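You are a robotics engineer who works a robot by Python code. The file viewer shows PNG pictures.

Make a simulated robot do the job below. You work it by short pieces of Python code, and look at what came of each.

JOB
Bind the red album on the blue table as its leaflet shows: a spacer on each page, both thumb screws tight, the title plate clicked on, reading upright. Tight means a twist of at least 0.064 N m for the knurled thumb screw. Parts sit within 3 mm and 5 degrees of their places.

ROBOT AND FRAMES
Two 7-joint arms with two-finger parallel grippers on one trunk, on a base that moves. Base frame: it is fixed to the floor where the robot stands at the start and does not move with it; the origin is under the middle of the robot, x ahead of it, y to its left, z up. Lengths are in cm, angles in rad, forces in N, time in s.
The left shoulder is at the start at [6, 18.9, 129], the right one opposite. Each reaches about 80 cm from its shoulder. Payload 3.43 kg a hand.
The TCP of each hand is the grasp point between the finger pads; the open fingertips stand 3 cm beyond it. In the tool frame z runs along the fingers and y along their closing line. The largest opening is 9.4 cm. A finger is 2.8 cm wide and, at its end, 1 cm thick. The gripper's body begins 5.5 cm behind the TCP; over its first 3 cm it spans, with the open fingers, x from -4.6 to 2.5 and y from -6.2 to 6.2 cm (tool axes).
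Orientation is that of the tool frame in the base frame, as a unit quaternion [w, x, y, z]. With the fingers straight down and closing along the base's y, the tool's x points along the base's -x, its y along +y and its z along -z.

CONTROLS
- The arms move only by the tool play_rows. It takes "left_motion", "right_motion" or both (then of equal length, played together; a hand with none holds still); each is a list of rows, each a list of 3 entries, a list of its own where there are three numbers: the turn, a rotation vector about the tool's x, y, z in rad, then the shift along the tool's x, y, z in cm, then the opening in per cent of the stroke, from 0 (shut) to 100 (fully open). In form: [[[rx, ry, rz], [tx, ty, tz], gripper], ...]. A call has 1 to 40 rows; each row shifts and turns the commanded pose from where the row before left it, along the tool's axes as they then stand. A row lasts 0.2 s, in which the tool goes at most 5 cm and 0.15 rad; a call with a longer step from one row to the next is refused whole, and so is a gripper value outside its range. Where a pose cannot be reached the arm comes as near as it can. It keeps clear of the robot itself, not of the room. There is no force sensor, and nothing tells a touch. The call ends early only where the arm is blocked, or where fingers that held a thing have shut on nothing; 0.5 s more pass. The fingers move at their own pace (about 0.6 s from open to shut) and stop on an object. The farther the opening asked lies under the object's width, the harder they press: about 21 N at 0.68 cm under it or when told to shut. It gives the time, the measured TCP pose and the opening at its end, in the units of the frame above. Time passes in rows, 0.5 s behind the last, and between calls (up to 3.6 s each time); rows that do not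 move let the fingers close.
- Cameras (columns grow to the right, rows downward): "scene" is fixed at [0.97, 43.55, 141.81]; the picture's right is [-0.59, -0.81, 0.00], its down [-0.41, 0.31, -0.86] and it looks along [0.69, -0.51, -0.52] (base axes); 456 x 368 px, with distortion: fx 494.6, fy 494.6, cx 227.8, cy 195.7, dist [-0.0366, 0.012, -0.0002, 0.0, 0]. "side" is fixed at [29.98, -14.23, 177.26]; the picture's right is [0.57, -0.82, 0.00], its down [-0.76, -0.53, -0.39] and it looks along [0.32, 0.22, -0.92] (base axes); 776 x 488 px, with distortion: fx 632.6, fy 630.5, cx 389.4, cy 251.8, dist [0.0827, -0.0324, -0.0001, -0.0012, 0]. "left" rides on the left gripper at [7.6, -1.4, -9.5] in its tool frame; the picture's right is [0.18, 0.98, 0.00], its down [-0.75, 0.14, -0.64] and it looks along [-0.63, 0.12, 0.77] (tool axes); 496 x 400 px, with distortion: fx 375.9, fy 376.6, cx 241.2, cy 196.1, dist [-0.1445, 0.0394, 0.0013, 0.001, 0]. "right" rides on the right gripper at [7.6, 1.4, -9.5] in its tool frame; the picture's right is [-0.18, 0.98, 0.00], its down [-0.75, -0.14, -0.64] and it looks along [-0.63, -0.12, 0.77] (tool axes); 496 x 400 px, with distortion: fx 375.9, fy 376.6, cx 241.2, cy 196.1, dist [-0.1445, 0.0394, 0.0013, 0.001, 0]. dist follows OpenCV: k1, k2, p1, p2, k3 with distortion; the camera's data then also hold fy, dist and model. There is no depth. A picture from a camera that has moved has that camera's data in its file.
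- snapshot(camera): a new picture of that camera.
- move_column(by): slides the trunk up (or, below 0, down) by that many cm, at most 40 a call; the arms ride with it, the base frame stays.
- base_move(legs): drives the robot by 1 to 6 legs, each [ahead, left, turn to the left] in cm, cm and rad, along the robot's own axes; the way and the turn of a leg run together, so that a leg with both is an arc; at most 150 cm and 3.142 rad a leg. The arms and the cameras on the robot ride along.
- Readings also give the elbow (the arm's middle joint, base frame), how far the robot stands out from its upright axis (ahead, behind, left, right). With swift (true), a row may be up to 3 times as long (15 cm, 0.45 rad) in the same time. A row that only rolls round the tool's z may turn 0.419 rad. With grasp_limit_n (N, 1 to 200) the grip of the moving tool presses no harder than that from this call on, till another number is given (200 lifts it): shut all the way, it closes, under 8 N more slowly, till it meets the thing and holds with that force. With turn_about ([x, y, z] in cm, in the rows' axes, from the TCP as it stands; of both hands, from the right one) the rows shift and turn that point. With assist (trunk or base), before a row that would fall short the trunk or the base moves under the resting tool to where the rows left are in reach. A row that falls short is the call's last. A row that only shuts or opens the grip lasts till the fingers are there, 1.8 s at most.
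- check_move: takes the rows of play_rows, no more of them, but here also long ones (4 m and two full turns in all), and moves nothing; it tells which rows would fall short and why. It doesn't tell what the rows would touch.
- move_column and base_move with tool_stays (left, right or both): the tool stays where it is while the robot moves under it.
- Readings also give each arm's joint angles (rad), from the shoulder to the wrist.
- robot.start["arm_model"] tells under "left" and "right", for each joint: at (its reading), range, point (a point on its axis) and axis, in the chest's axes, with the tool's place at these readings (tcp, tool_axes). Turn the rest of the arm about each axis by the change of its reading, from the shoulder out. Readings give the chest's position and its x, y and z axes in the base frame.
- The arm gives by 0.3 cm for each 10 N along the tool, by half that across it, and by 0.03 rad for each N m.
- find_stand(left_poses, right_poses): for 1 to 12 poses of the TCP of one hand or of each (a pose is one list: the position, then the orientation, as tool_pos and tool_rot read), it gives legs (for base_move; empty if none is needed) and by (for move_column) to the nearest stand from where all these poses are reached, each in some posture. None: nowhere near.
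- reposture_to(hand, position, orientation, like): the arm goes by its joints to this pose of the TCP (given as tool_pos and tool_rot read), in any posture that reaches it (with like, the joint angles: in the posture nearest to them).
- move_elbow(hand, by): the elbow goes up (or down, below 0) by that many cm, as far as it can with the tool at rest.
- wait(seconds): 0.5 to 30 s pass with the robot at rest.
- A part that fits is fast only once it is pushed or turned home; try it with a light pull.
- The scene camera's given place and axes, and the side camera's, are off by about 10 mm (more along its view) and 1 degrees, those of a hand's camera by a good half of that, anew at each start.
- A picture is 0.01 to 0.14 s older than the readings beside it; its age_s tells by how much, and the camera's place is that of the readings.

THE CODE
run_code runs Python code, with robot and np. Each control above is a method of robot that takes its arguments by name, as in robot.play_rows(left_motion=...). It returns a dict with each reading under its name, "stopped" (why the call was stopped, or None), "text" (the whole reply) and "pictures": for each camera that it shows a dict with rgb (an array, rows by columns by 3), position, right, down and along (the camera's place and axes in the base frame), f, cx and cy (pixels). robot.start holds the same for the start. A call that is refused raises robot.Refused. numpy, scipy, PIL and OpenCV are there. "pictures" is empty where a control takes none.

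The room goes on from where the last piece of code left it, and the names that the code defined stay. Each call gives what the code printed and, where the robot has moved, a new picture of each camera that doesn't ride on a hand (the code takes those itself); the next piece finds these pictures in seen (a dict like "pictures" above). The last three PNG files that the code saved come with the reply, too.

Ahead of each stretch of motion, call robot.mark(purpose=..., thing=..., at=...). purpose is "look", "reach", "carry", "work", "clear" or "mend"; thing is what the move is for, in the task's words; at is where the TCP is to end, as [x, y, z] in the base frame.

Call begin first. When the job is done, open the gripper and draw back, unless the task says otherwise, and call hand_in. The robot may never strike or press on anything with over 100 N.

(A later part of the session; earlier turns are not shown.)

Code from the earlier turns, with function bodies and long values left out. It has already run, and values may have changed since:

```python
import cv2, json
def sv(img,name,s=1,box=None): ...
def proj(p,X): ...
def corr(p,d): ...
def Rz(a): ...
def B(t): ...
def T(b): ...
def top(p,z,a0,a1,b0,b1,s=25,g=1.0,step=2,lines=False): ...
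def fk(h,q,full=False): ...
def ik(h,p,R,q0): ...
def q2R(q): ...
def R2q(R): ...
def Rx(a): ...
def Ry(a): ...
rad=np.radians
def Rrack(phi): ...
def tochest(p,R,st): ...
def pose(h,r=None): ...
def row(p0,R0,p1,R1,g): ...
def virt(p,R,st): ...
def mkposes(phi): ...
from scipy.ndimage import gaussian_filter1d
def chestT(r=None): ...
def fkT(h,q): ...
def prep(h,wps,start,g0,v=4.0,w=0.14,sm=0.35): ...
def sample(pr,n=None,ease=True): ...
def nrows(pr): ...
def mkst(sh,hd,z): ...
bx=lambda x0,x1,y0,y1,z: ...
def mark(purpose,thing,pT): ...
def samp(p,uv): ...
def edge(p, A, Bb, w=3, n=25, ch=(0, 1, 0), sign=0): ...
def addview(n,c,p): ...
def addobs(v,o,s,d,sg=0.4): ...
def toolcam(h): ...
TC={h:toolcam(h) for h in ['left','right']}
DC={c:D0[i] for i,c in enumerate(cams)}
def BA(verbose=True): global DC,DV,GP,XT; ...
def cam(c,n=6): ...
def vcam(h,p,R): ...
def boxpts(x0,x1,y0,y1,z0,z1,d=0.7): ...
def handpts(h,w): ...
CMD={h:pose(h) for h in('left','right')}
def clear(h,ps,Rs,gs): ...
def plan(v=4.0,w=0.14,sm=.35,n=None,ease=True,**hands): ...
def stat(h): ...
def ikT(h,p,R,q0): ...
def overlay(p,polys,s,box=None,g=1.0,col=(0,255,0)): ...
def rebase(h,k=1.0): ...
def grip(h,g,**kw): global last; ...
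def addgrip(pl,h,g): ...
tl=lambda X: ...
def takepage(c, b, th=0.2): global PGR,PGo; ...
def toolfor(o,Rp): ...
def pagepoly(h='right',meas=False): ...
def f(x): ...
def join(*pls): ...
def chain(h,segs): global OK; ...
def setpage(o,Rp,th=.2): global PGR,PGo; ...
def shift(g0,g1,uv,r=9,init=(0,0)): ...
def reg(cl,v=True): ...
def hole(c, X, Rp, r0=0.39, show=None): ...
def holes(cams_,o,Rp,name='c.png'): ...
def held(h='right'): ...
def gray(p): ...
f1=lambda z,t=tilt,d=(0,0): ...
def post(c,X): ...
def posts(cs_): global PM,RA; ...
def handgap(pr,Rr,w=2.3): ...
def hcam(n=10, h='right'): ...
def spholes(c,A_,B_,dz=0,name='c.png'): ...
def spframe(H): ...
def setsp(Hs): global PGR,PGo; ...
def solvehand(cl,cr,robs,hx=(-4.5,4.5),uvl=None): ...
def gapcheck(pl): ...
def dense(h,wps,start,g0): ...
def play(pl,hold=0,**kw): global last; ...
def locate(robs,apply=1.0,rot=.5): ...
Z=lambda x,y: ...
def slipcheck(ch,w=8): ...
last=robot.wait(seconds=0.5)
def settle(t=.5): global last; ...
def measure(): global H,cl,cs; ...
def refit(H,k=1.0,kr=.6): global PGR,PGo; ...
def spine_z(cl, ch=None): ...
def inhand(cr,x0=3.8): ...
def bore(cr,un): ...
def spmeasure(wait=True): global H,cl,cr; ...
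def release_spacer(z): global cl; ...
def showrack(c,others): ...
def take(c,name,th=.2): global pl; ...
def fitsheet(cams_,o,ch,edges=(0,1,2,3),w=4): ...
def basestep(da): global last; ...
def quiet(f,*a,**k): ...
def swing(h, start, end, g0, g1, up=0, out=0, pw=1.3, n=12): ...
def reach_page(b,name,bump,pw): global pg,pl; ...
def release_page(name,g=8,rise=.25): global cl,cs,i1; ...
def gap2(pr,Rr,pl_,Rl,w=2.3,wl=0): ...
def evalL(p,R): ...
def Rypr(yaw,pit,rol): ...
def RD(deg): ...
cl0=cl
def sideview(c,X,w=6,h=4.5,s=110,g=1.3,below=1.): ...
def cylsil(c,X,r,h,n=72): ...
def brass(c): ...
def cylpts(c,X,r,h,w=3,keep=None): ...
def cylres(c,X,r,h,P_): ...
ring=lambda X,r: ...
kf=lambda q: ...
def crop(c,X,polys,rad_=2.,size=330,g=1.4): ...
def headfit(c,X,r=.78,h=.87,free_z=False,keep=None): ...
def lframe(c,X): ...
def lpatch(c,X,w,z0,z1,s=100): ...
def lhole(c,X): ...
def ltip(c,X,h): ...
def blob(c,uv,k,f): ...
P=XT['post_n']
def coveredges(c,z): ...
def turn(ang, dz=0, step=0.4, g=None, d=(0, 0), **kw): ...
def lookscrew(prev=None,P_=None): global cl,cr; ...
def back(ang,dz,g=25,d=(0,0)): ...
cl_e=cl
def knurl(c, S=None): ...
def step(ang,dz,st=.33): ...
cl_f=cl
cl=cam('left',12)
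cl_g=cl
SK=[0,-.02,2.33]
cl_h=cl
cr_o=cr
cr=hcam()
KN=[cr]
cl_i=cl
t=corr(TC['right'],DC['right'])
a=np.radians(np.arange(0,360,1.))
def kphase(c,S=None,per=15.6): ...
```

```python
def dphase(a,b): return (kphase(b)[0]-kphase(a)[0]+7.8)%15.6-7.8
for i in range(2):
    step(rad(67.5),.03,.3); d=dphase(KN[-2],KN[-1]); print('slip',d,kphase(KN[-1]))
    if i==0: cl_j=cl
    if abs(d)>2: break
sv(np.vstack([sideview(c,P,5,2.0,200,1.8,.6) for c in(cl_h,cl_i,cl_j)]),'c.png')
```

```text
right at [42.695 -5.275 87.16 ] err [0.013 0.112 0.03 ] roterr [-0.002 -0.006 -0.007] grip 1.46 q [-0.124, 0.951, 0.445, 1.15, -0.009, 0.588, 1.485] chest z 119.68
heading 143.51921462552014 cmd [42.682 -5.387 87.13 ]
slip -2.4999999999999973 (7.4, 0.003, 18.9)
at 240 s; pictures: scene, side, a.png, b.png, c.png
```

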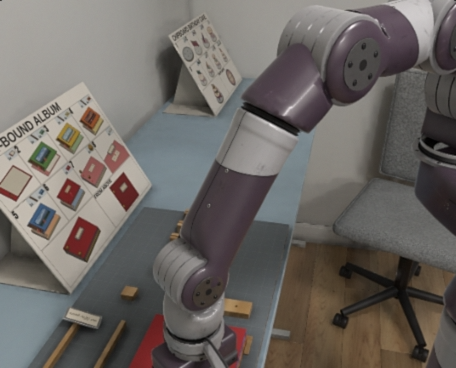

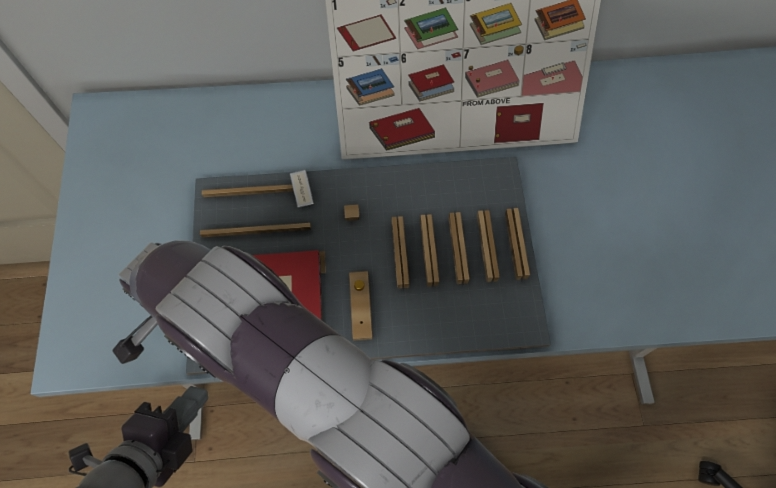

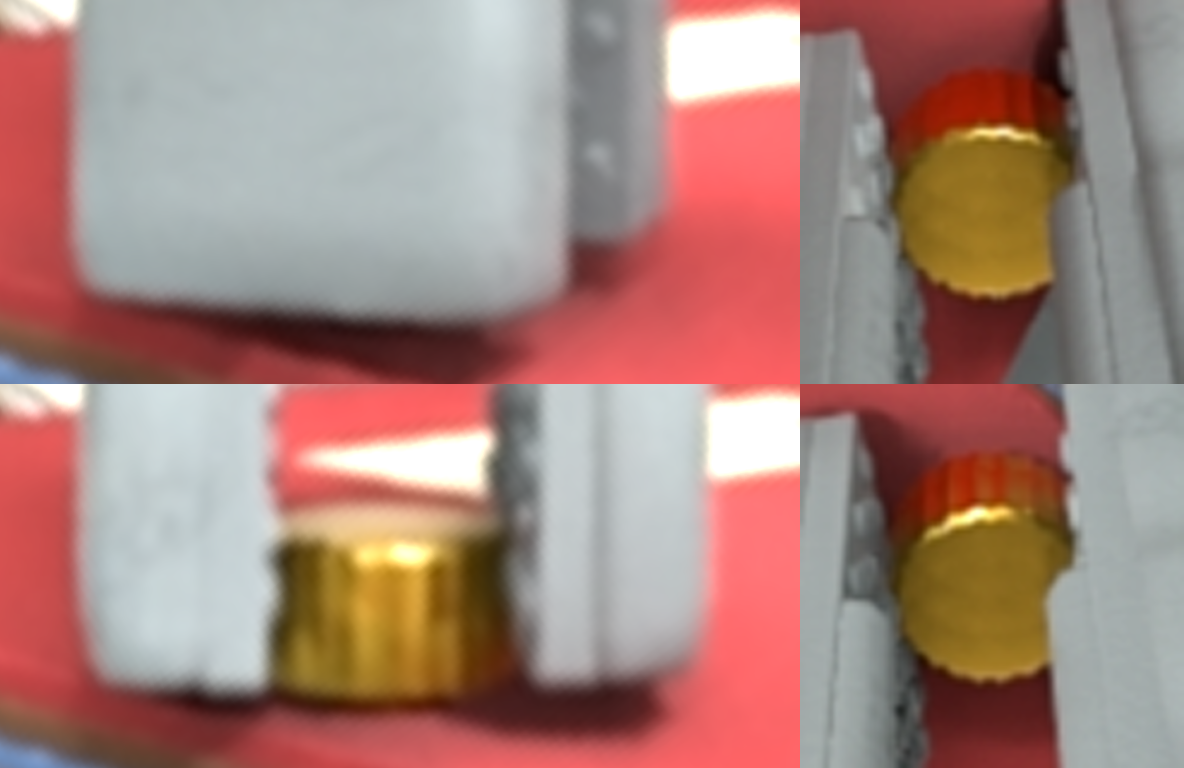

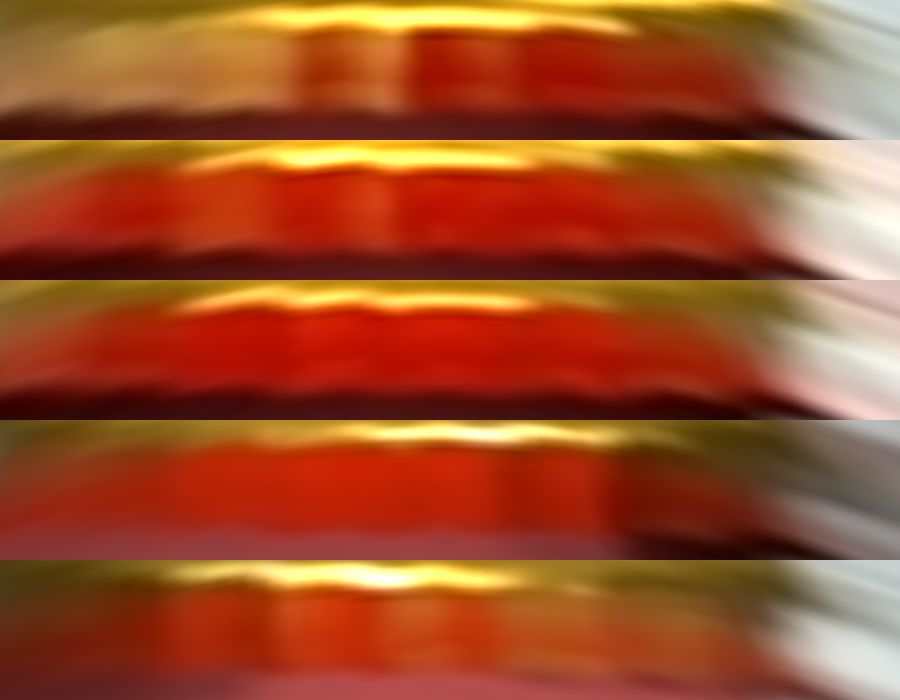

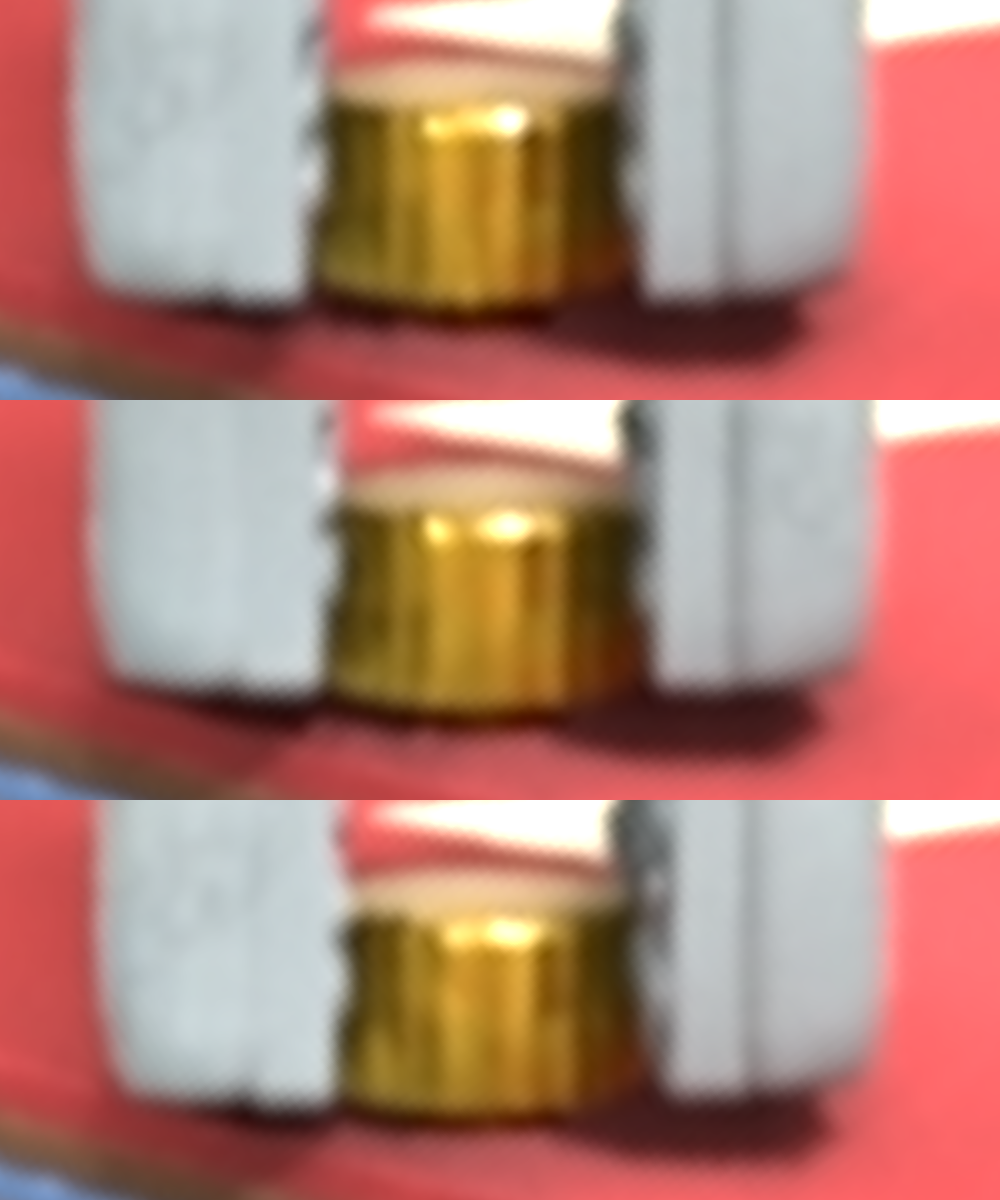

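```python
def kphase2(c,S=None,per=15.):
    t=corr(TC['right'],DC['right']); S=SK if S is None else S
    ad=np.arange(155,226,.5); a=np.radians(ad); r=np.arange(.62,1.1,.004); G=np.stack([S[0]+r[:,None]*np.cos(a),S[1]+r[:,None]*np.sin(a),S[2]+0*r[:,None]*a],-1)
    uv=proj(t,G.reshape(-1,3)).reshape(len(r),len(a),2).astype(np.float32); I=cv2.remap(c['fl'].astype(np.float32),uv[...,0],uv[...,1],cv2.INTER_CUBIC)
    m=I[...,1]-I[...,2]; fg=m[:10].mean(0); bg=m[-15:].mean(0); e=np.clip((m-bg)/(fg-bg),0,1).sum(0)*.004
    e=e-np.polyval(np.polyfit(ad,e,3),ad); w=np.hanning(len(ad))**.5; Z=(e*w*np.exp(2j*np.pi*(ad-190)/per)).sum()/w.sum()
    return round(float(np.angle(Z)/2/np.pi*per),1),round(float(abs(Z))*2,3)
step(rad(67.5),.02,.3); print([kphase(c) for c in KN]); print([kphase2(c) for c in KN])
```

```text
right at [42.862 -5.244 87.21 ] err [0.181 0.143 0.1  ] roterr [-0.003 -0.003 -0.004] grip 1.46 q [-0.122, 0.953, 0.447, 1.145, -0.005, 0.592, 2.658] chest z 119.68
heading 76.01921462552015 cmd [42.682 -5.387 87.11 ]
[(-4.6, 0.017, 15.1), (-5.4, 0.016, 15.0), (-5.5, 0.018, 15.2), (-5.7, 0.016, 15.9), (7.4, 0.003, 18.9), (-7.5, 0.015, 14.4)]
[(-7.0, 0.003), (7.1, 0.003), (7.0, 0.003), (6.5, 0.004), (5.2, 0.005), (5.6, 0.006)]
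at 241 s; pictures: scene, side, a.png, b.png
```

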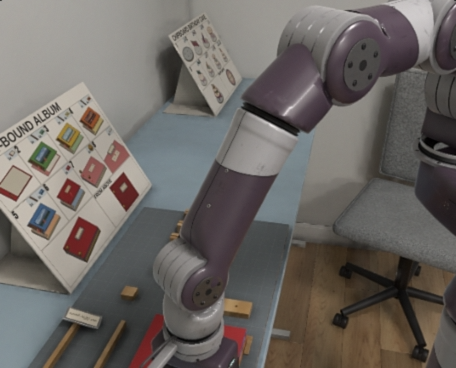

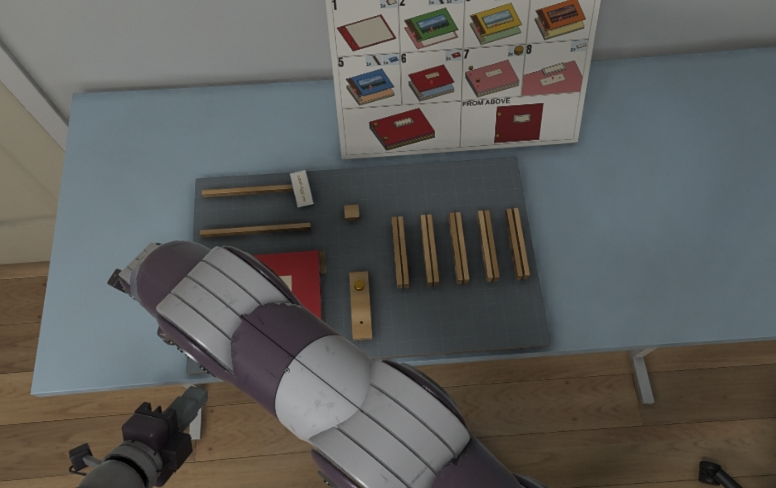

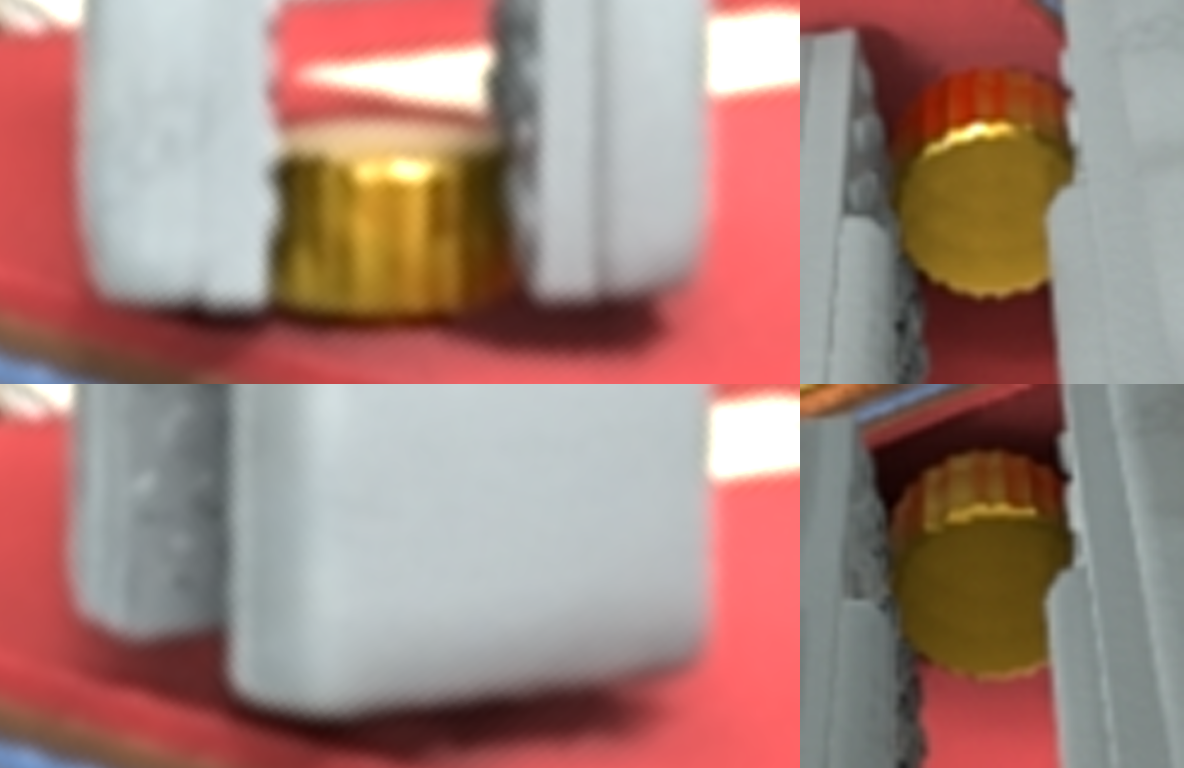

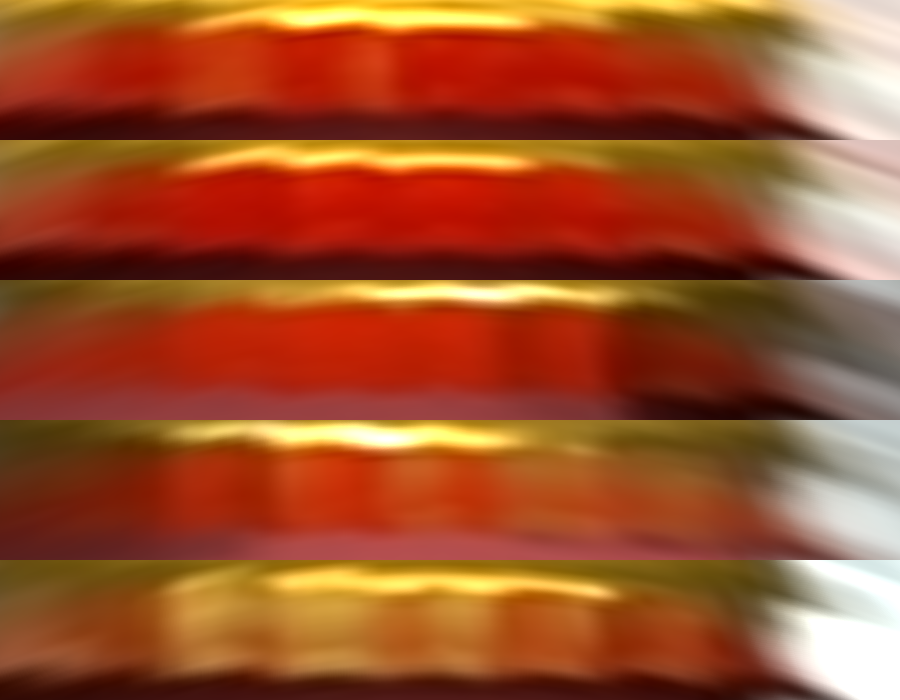

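```python
pl=back(4.26,-.08); assert gapcheck(pl)>2; play(pl); lookscrew(); cr_o=cr; cl_k=cl
p,R=CMD['right']; Xh,e=headfit(cr,p+R@SK,.8,.85); print((Xh-p)@R,e)
def prof(c,P_,x0):
    I,xs,zs=lpatch(c,P_,1.2,-.6,1.5); v=I[:,np.abs(xs-x0)<.25].mean(1); return zs,v
sv(np.vstack([sideview(c,P,5,2.0,200,1.8,.6) for c in(cl0,cl_j,cl)]),'b.png')
```

```text
gap to left hand 2.8966099436913173
right at [42.856 -5.252 87.16 ] err [ 0.174  0.135 -0.03 ] roterr [-0.002  0.001  0.   ] grip 2.35 q [-0.12, 0.953, 0.447, 1.143, -0.002, 0.597, -1.613] chest z 119.68
heading -39.90076464874918 cmd [42.682 -5.387 87.19 ]
[0.109 0.007 2.33 ] 0.6179037604579207
at 244 s; pictures: scene, side, a.png, b.png
```

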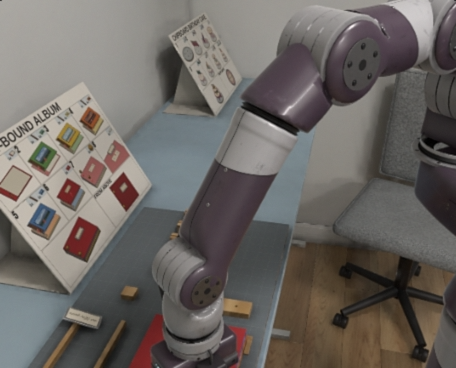

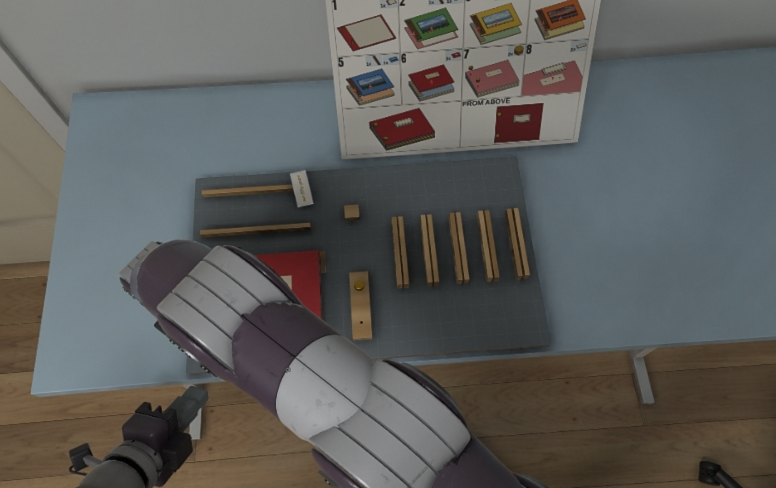

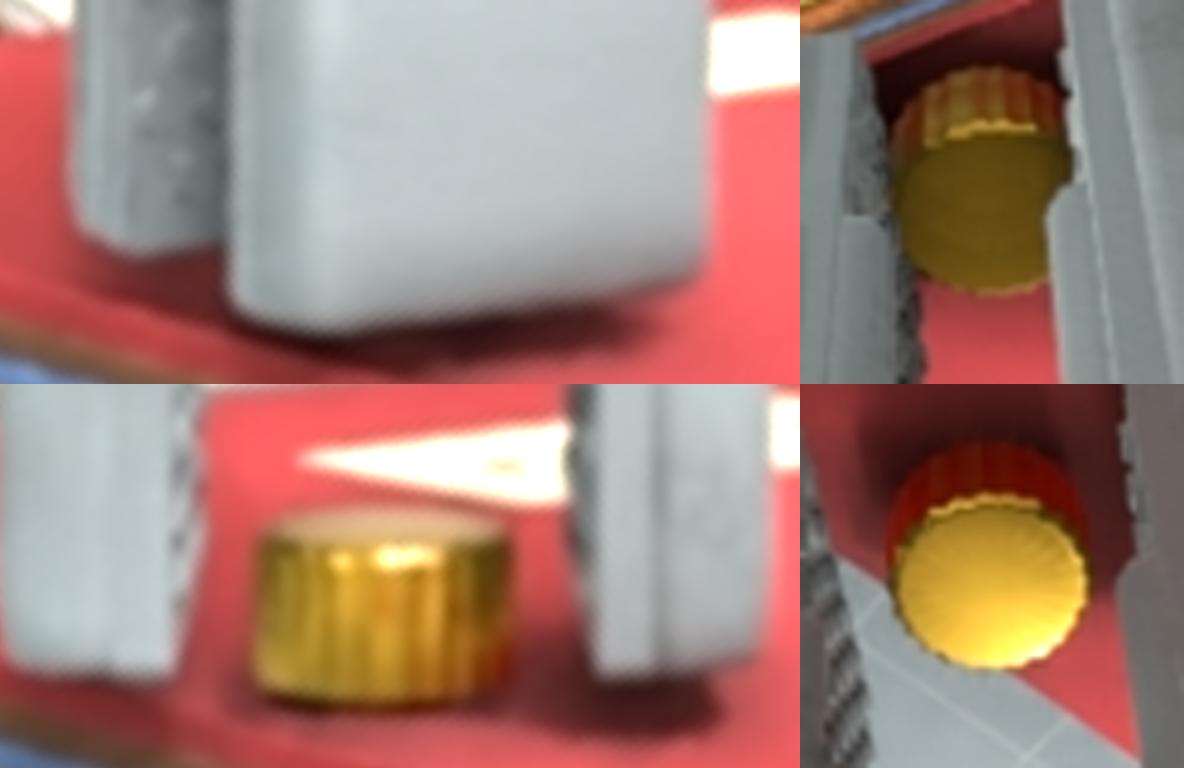

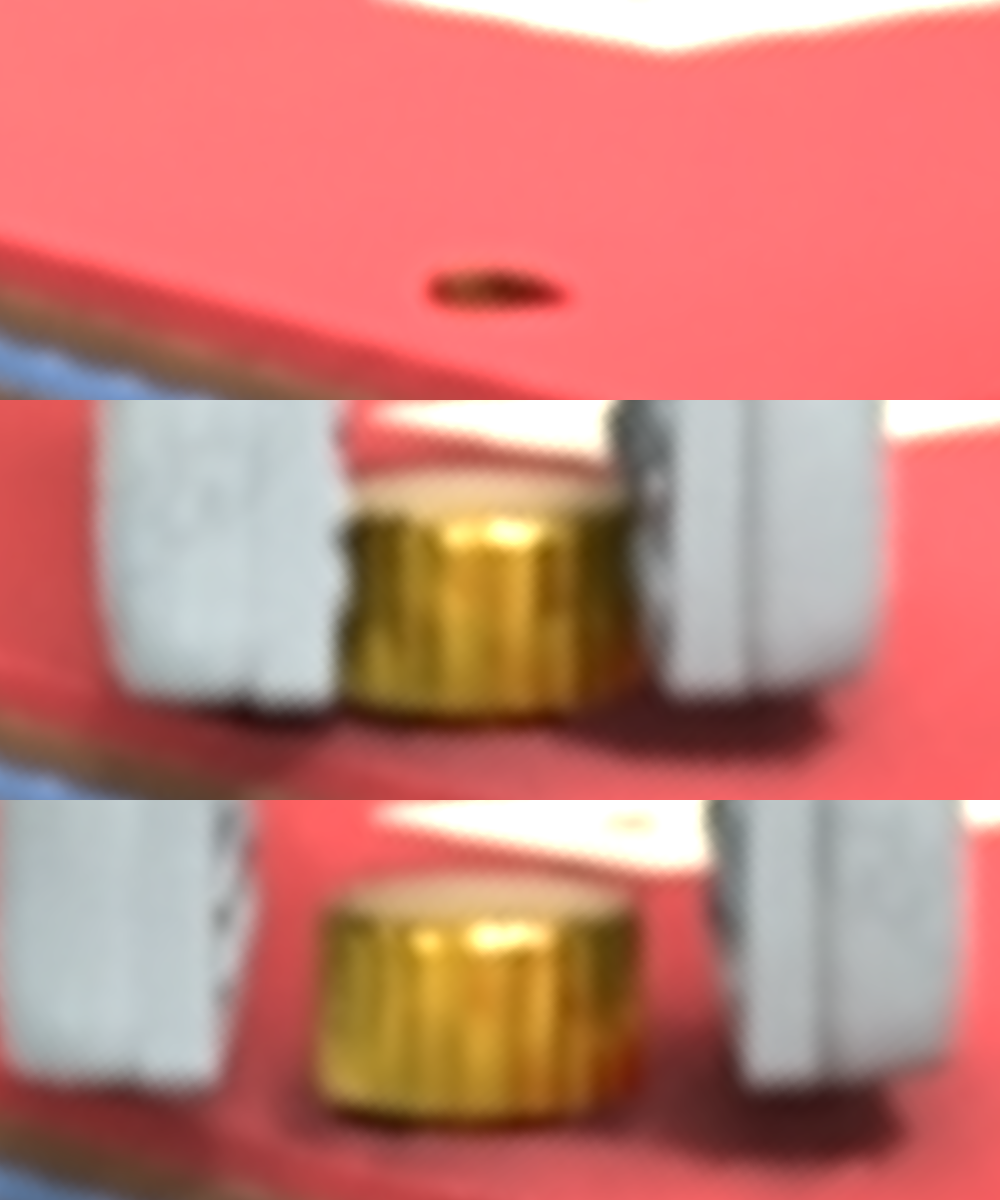

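```python
SK=[0,-.01,2.47]
def fitSK(c):
    p,R=CMD['right']; t=corr(TC['right'],DC['right'])
    # the far top rim gives the head's place along the line of sight
    a=np.radians(np.arange(165,216,2.)); r=np.arange(.5,1.2,.004); G=np.stack([SK[0]+r[:,None]*np.cos(a),SK[1]+r[:,None]*np.sin(a),SK[2]+0*r[:,None]*a],-1)
    I=samp(c,proj(t,G.reshape(-1,3)).reshape(len(r),len(a),2)); m=I[...,1]-I[...,2]; fg=m[:10].mean(0); bg=m[-15:].mean(0); return .5+np.median(np.clip((m-bg)/(fg-bg),0,1).sum(0))*.004
def slipped(a,b):
    p1,p2,q1,q2=kphase(a),kphase(b),kphase2(a),kphase2(b); d1=(p2[0]-p1[0]+7.8)%15.6-7.8; d2=(q2[0]-q1[0]+7.5)%15-7.5
    print('knurl',p1,p2,q1,q2,'slip',round(d1,1),round(d2,1)); return (abs(d1)>2.5) if min(p1[1],p2[1])>.008 else abs(d2)>2.5
grip('right',0); cr=hcam(); KN=[cr]; print(fitSK(cr))
while last['right_joint angles'][6]<2.2:
    step(rad(37.5),.02,.22)
    if slipped(KN[-2],KN[-1]): break
```

```text
None
right at [42.873 -5.279 87.15 ] err [ 0.191  0.108 -0.04 ] roterr [-0.002  0.001  0.   ] grip 1.46 q [-0.12, 0.955, 0.447, 1.141, -0.002, 0.599, -1.613] chest z 119.68
0.826656
right at [42.848 -5.246 87.15 ] err [ 0.167  0.141 -0.02 ] roterr [-0.006 -0.006 -0.001] grip 1.47 q [-0.124, 0.953, 0.449, 1.14, -0.014, 0.599, -0.942] chest z 119.68
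heading -77.40076464874917 cmd [42.682 -5.387 87.17 ]
knurl (-5.4, 0.017, 15.4) (-5.1, 0.013, 14.9) (-3.3, 0.004) (-5.2, 0.005) slip 0.3 -1.9
right at [42.853 -5.224 87.14 ] err [ 0.171  0.163 -0.01 ] roterr [-0.007  0.003 -0.005] grip 1.47 q [-0.122, 0.955, 0.447, 1.136, -0.005, 0.604, -0.295] chest z 119.68
heading -114.90076464874919 cmd [42.682 -5.387 87.15 ]
knurl (-5.1, 0.013, 14.9) (-6.2, 0.014, 15.0) (-5.2, 0.005) (-6.1, 0.005) slip -1.1 -0.9
right at [42.834 -5.247 87.13 ] err [0.152 0.14  0.   ] roterr [-0.004 -0.004 -0.005] grip 1.47 q [-0.124, 0.953, 0.452, 1.138, -0.009, 0.6, 0.365] chest z 119.68
heading -152.4007646487492 cmd [42.682 -5.387 87.13 ]
knurl (-6.2, 0.014, 15.0) (-5.4, 0.015, 16.3) (-6.1, 0.005) (-7.0, 0.004) slip 0.8 -0.9
right at [42.833 -5.233 87.12 ] err [0.151 0.154 0.01 ] roterr [-0.005 -0.002 -0.004] grip 1.47 q [-0.124, 0.951, 0.454, 1.136, -0.009, 0.599, 1.018] chest z 119.68
heading 170.09923535125083 cmd [42.682 -5.387 87.11 ]
knurl (-5.4, 0.015, 16.3) (-6.9, 0.015, 15.3) (-7.0, 0.004) (7.4, 0.004) slip -1.5 -0.6
right at [42.845 -5.217 87.11 ] err [0.164 0.169 0.02 ] roterr [-0.006 -0.003 -0.003] grip 1.47 q [-0.124, 0.953, 0.454, 1.131, -0.01, 0.602, 1.674] chest z 119.68
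heading 132.59923535125083 cmd [42.682 -5.387 87.09 ]
knurl (-6.9, 0.015, 15.3) (-1.1, 0.006, 18.9) (7.4, 0.004) (6.9, 0.005) slip 5.8 -0.5
right at [42.859 -5.28  87.14 ] err [0.177 0.107 0.07 ] roterr [-0.002 -0.001 -0.003] grip 1.47 q [-0.122, 0.951, 0.457, 1.131, -0.009, 0.6, 2.325] chest z 119.68
heading 95.09923535125083 cmd [42.682 -5.387 87.07 ]
knurl (-1.1, 0.006, 18.9) (-7.2, 0.014, 14.6) (6.9, 0.005) (6.5, 0.005) slip -6.1 -0.4
at 250 s; pictures: scene, side, a.png, b.png
```

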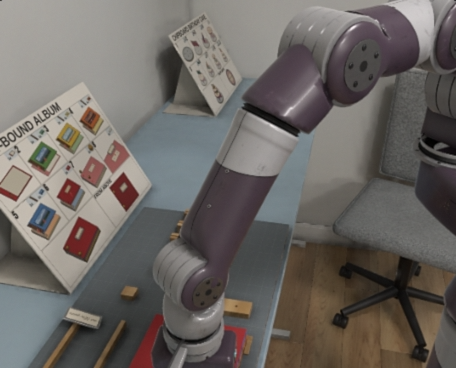

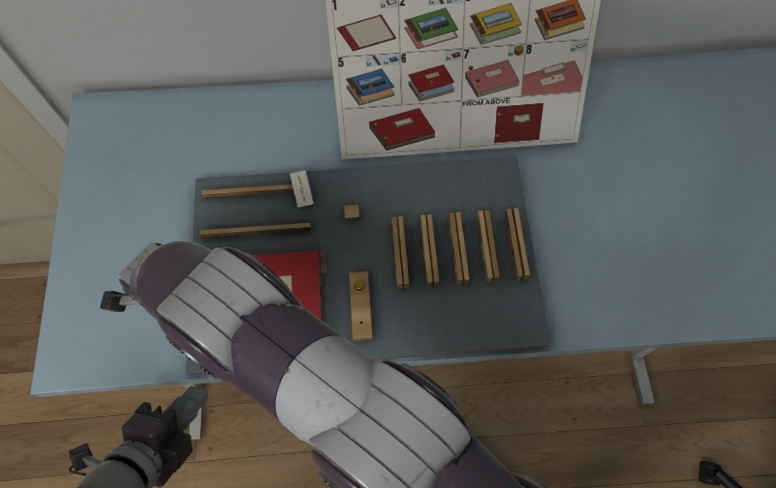

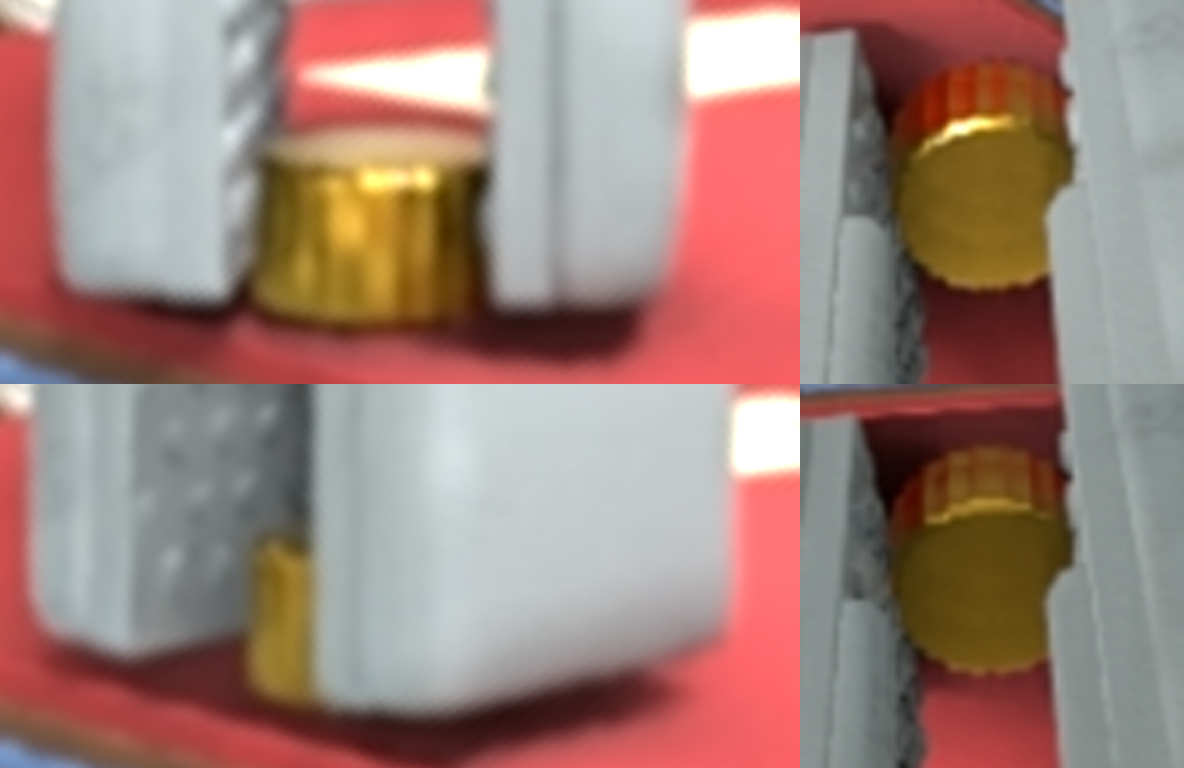

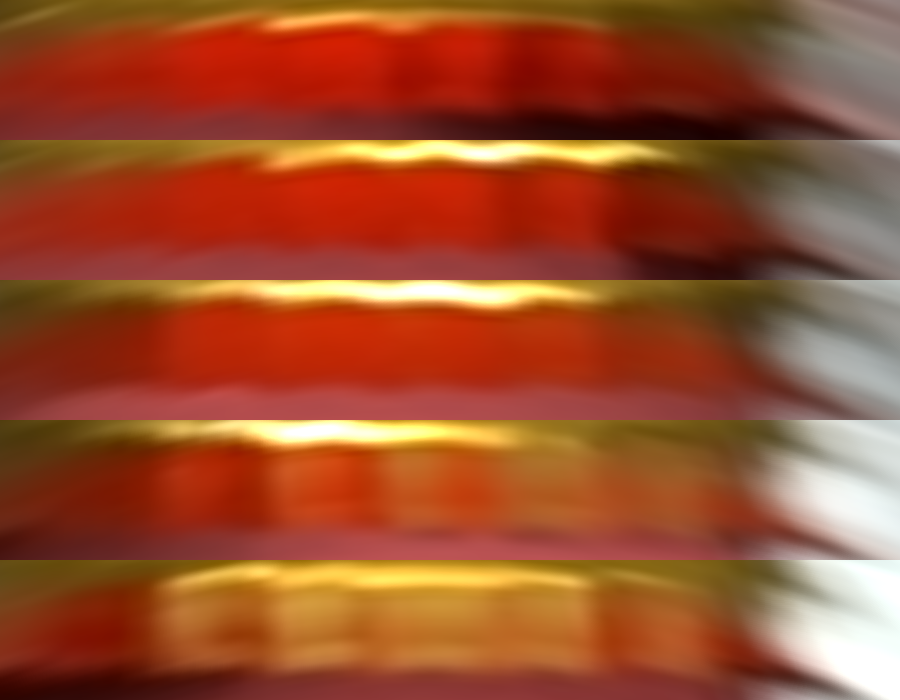

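```python
step(rad(34),.0,.2); s=slipped(KN[-2],KN[-1])
def headtop(c,P_,x0=-.12):
    I,xs,zs=lpatch(c,P_,1.2,.3,1.3); v=I[:,np.abs(xs-x0)<.15].mean(1); g=gaussian_filter1d(v[:,2],3,order=1); g[:15]=0; g[-15:]=0
    w=np.clip(-g-.5*(-g).max(),0,None); return round(float(w@zs/w.sum()),3)
def coverz(c):
    return round(float(np.median(edge(c,[40.2,-4.22,83.72],[46,-4.22,83.72],2.5,25,(1,0,0))[1])),2)
print([(a,headtop(c,P),coverz(c)) for a,c in((0,cl_e),(187,cl_f),(253,cl_g),(433,cl_h),(573,cl_i),(749,cl_j),(817,cl_k))],coverz(cl0),coverz(cl))
```

```text
right at [42.852 -5.288 87.13 ] err [0.171 0.099 0.06 ] roterr [-0.    -0.008 -0.005] grip 1.47 q [-0.124, 0.949, 0.461, 1.133, -0.012, 0.593, 2.925] chest z 119.68
heading 61.09923535125082 cmd [42.682 -5.387 87.07 ]
knurl (-7.2, 0.014, 14.6) (7.3, 0.013, 14.7) (6.5, 0.005) (6.0, 0.006) slip -1.1 -0.5
[(0, 0.81, 0.3), (187, 0.78, -0.6), (253, 0.759, -0.5), (433, 0.746, -0.4), (573, 0.747, -0.7), (749, 0.7, -1.0), (817, 0.722, -0.1)] -1.8 -1.9
at 251 s; pictures: scene, side, a.png, b.png
```

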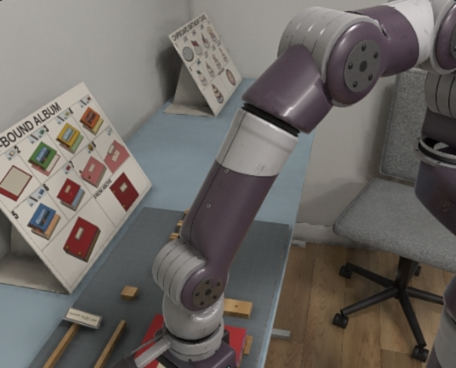

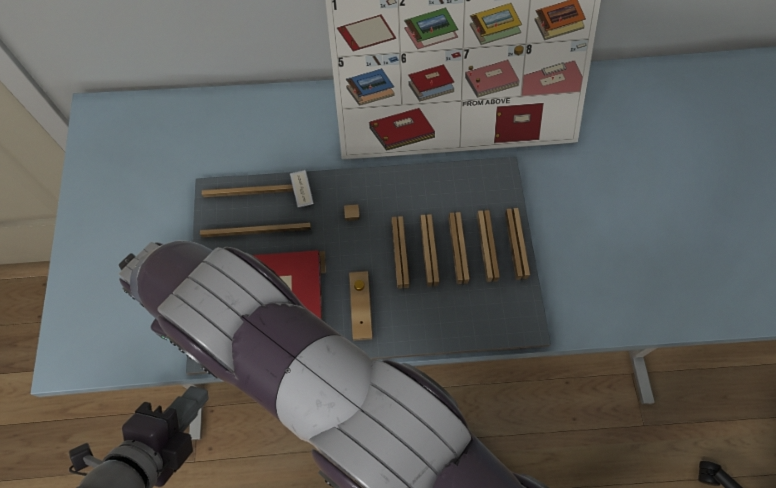

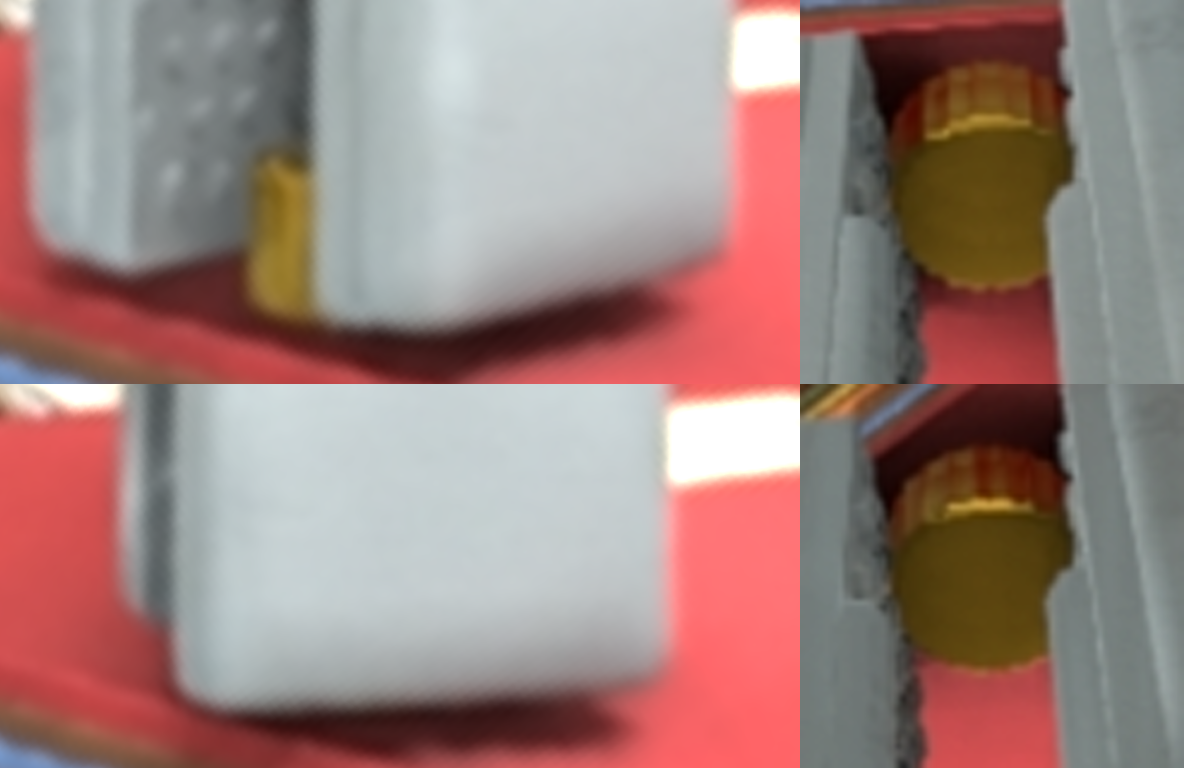

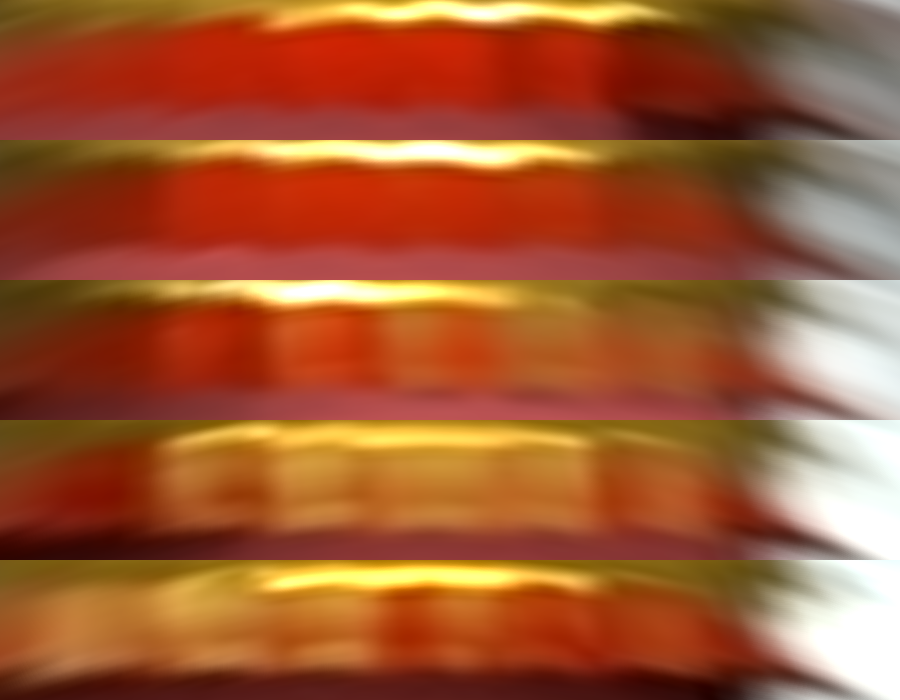

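```python
pl=back(rad(259),-.08); assert gapcheck(pl)>2; play(pl); lookscrew(); cr_o=cr; cl_l=cl
p,R=CMD['right']; Xh,e=headfit(cr,p+R@SK,.8,.85); print((Xh-p)@R,e,headtop(cl,P))
sv(np.vstack([sideview(c,P,5,2.0,200,1.8,.8) for c in(cl0,cl_k,cl)]),'b.png')
```

```text
gap to left hand 2.962484916781677
right at [42.876 -5.385 87.17 ] err [0.195 0.002 0.02 ] roterr [-0.003  0.003  0.004] grip 2.35 q [-0.12, 0.951, 0.456, 1.131, -0.002, 0.602, -1.62] chest z 119.68
heading -39.900764648749174 cmd [42.682 -5.387 87.15 ]
[ 0.013 -0.02   2.47 ] 0.8113626944265953 0.642
at 254 s; pictures: scene, side, a.png, b.png
```

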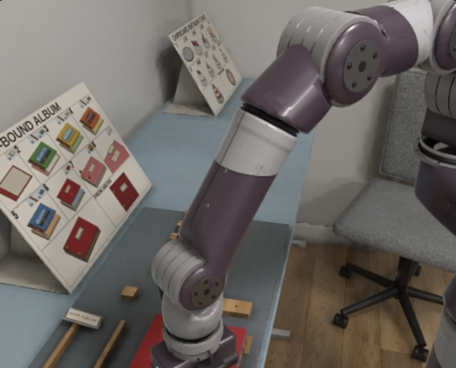

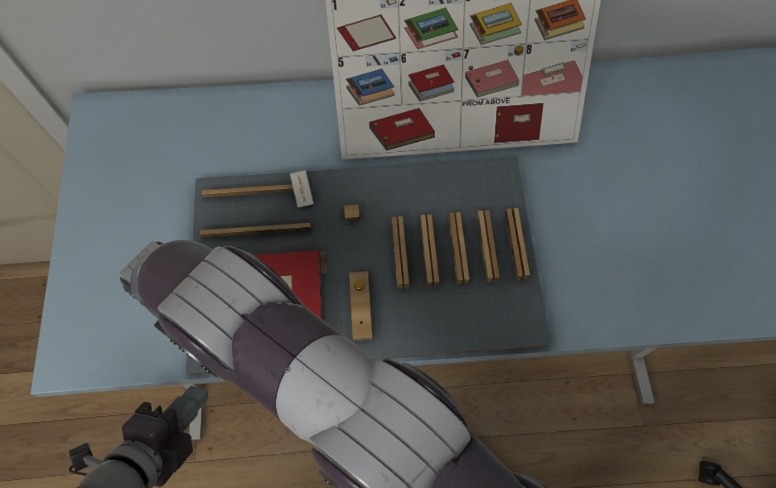

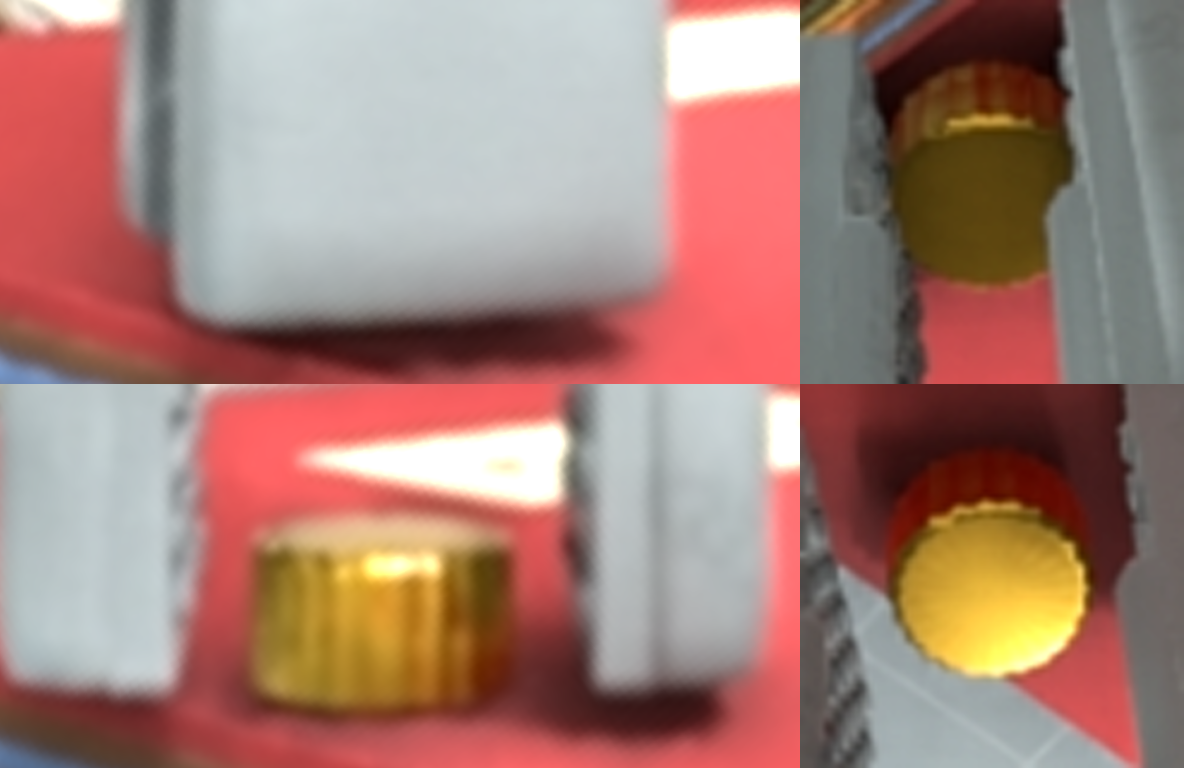

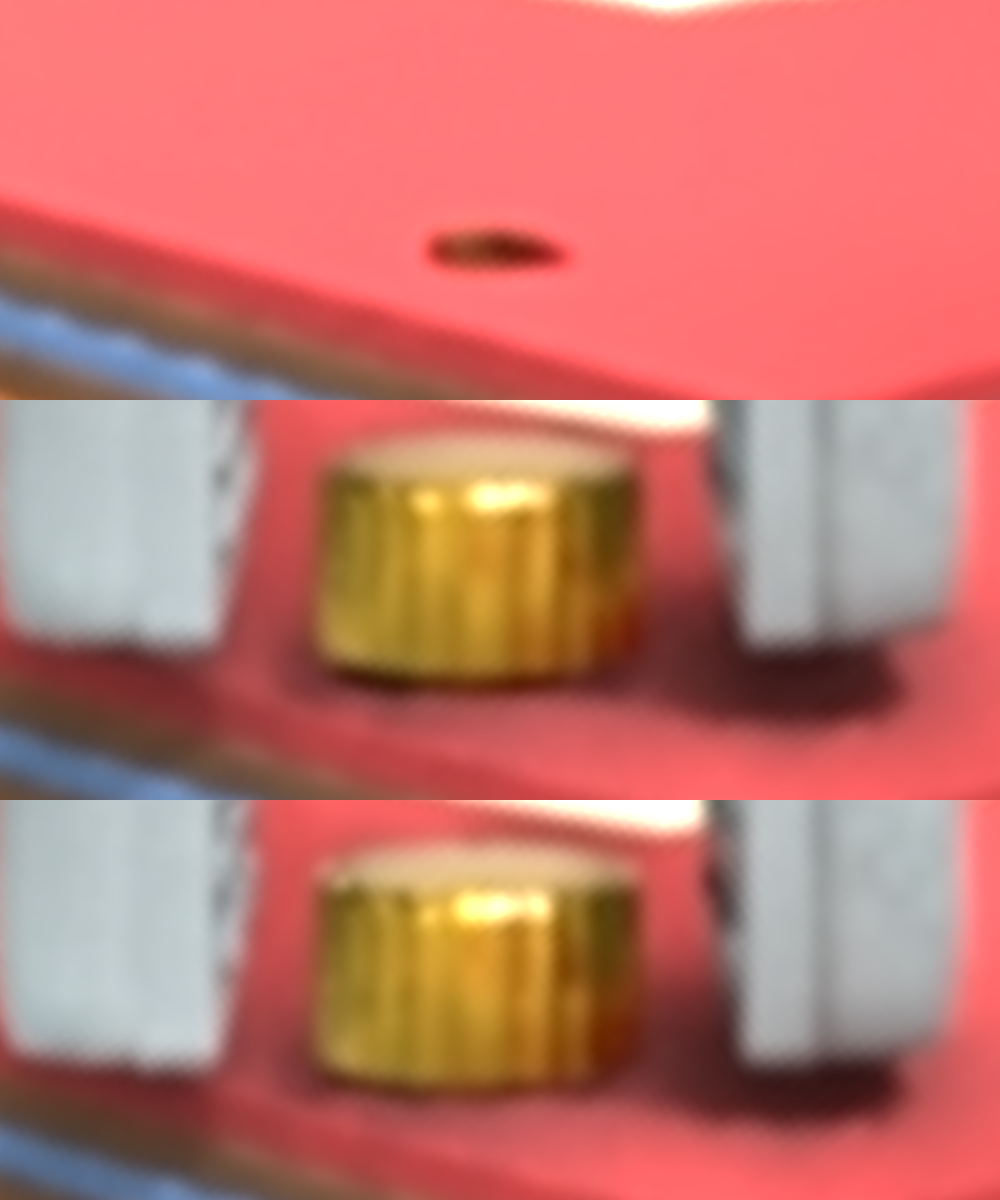

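```python
grip('right',0); cr=hcam(); KN=[cr]; print(fitSK(cr)); CL=[]
while last['right_joint angles'][6]<2.2:
    step(rad(37.5),.015,.22); CL.append(cl)
    if slipped(KN[-2],KN[-1]): break
```

```text
None
right at [42.869 -5.378 87.17 ] err [0.187 0.008 0.02 ] roterr [-0.001 -0.007 -0.002] grip 1.44 q [-0.122, 0.948, 0.461, 1.136, -0.01, 0.592, -1.602] chest z 119.68
0.8937262
right at [42.84  -5.381 87.16 ] err [0.159 0.005 0.025] roterr [-0.005 -0.003 -0.006] grip 1.44 q [-0.122, 0.951, 0.459, 1.131, -0.01, 0.6, -0.946] chest z 119.68
heading -77.40076464874917 cmd [42.682 -5.387 87.135]
knurl (-2.4, 0.013, 15.3) (-3.0, 0.014, 15.3) (-6.0, 0.003) (-4.4, 0.003) slip -0.6 1.6
right at [43.01  -5.443 87.13 ] err [ 0.328 -0.056  0.01 ] roterr [-0.002 -0.    -0.005] grip 1.44 q [-0.12, 0.948, 0.463, 1.131, -0.003, 0.597, -0.297] chest z 119.71
heading -114.90076464874919 cmd [42.682 -5.387 87.12 ]
knurl (-3.0, 0.014, 15.3) (-2.0, 0.019, 15.7) (-4.4, 0.003) (-5.1, 0.003) slip 1.0 -0.7
right at [43.026 -5.391 87.13 ] err [ 0.345 -0.005  0.025] roterr [-0.004 -0.002 -0.003] grip 1.43 q [-0.122, 0.951, 0.461, 1.127, -0.005, 0.604, 0.356] chest z 119.71
heading -152.40076464874917 cmd [42.682 -5.387 87.105]
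knurl (-2.0, 0.019, 15.7) (3.1, 0.006, 18.6) (-5.1, 0.003) (2.3, 0.004) slip 5.1 7.4
at 258 s; pictures: scene, side, a.png, b.png
```

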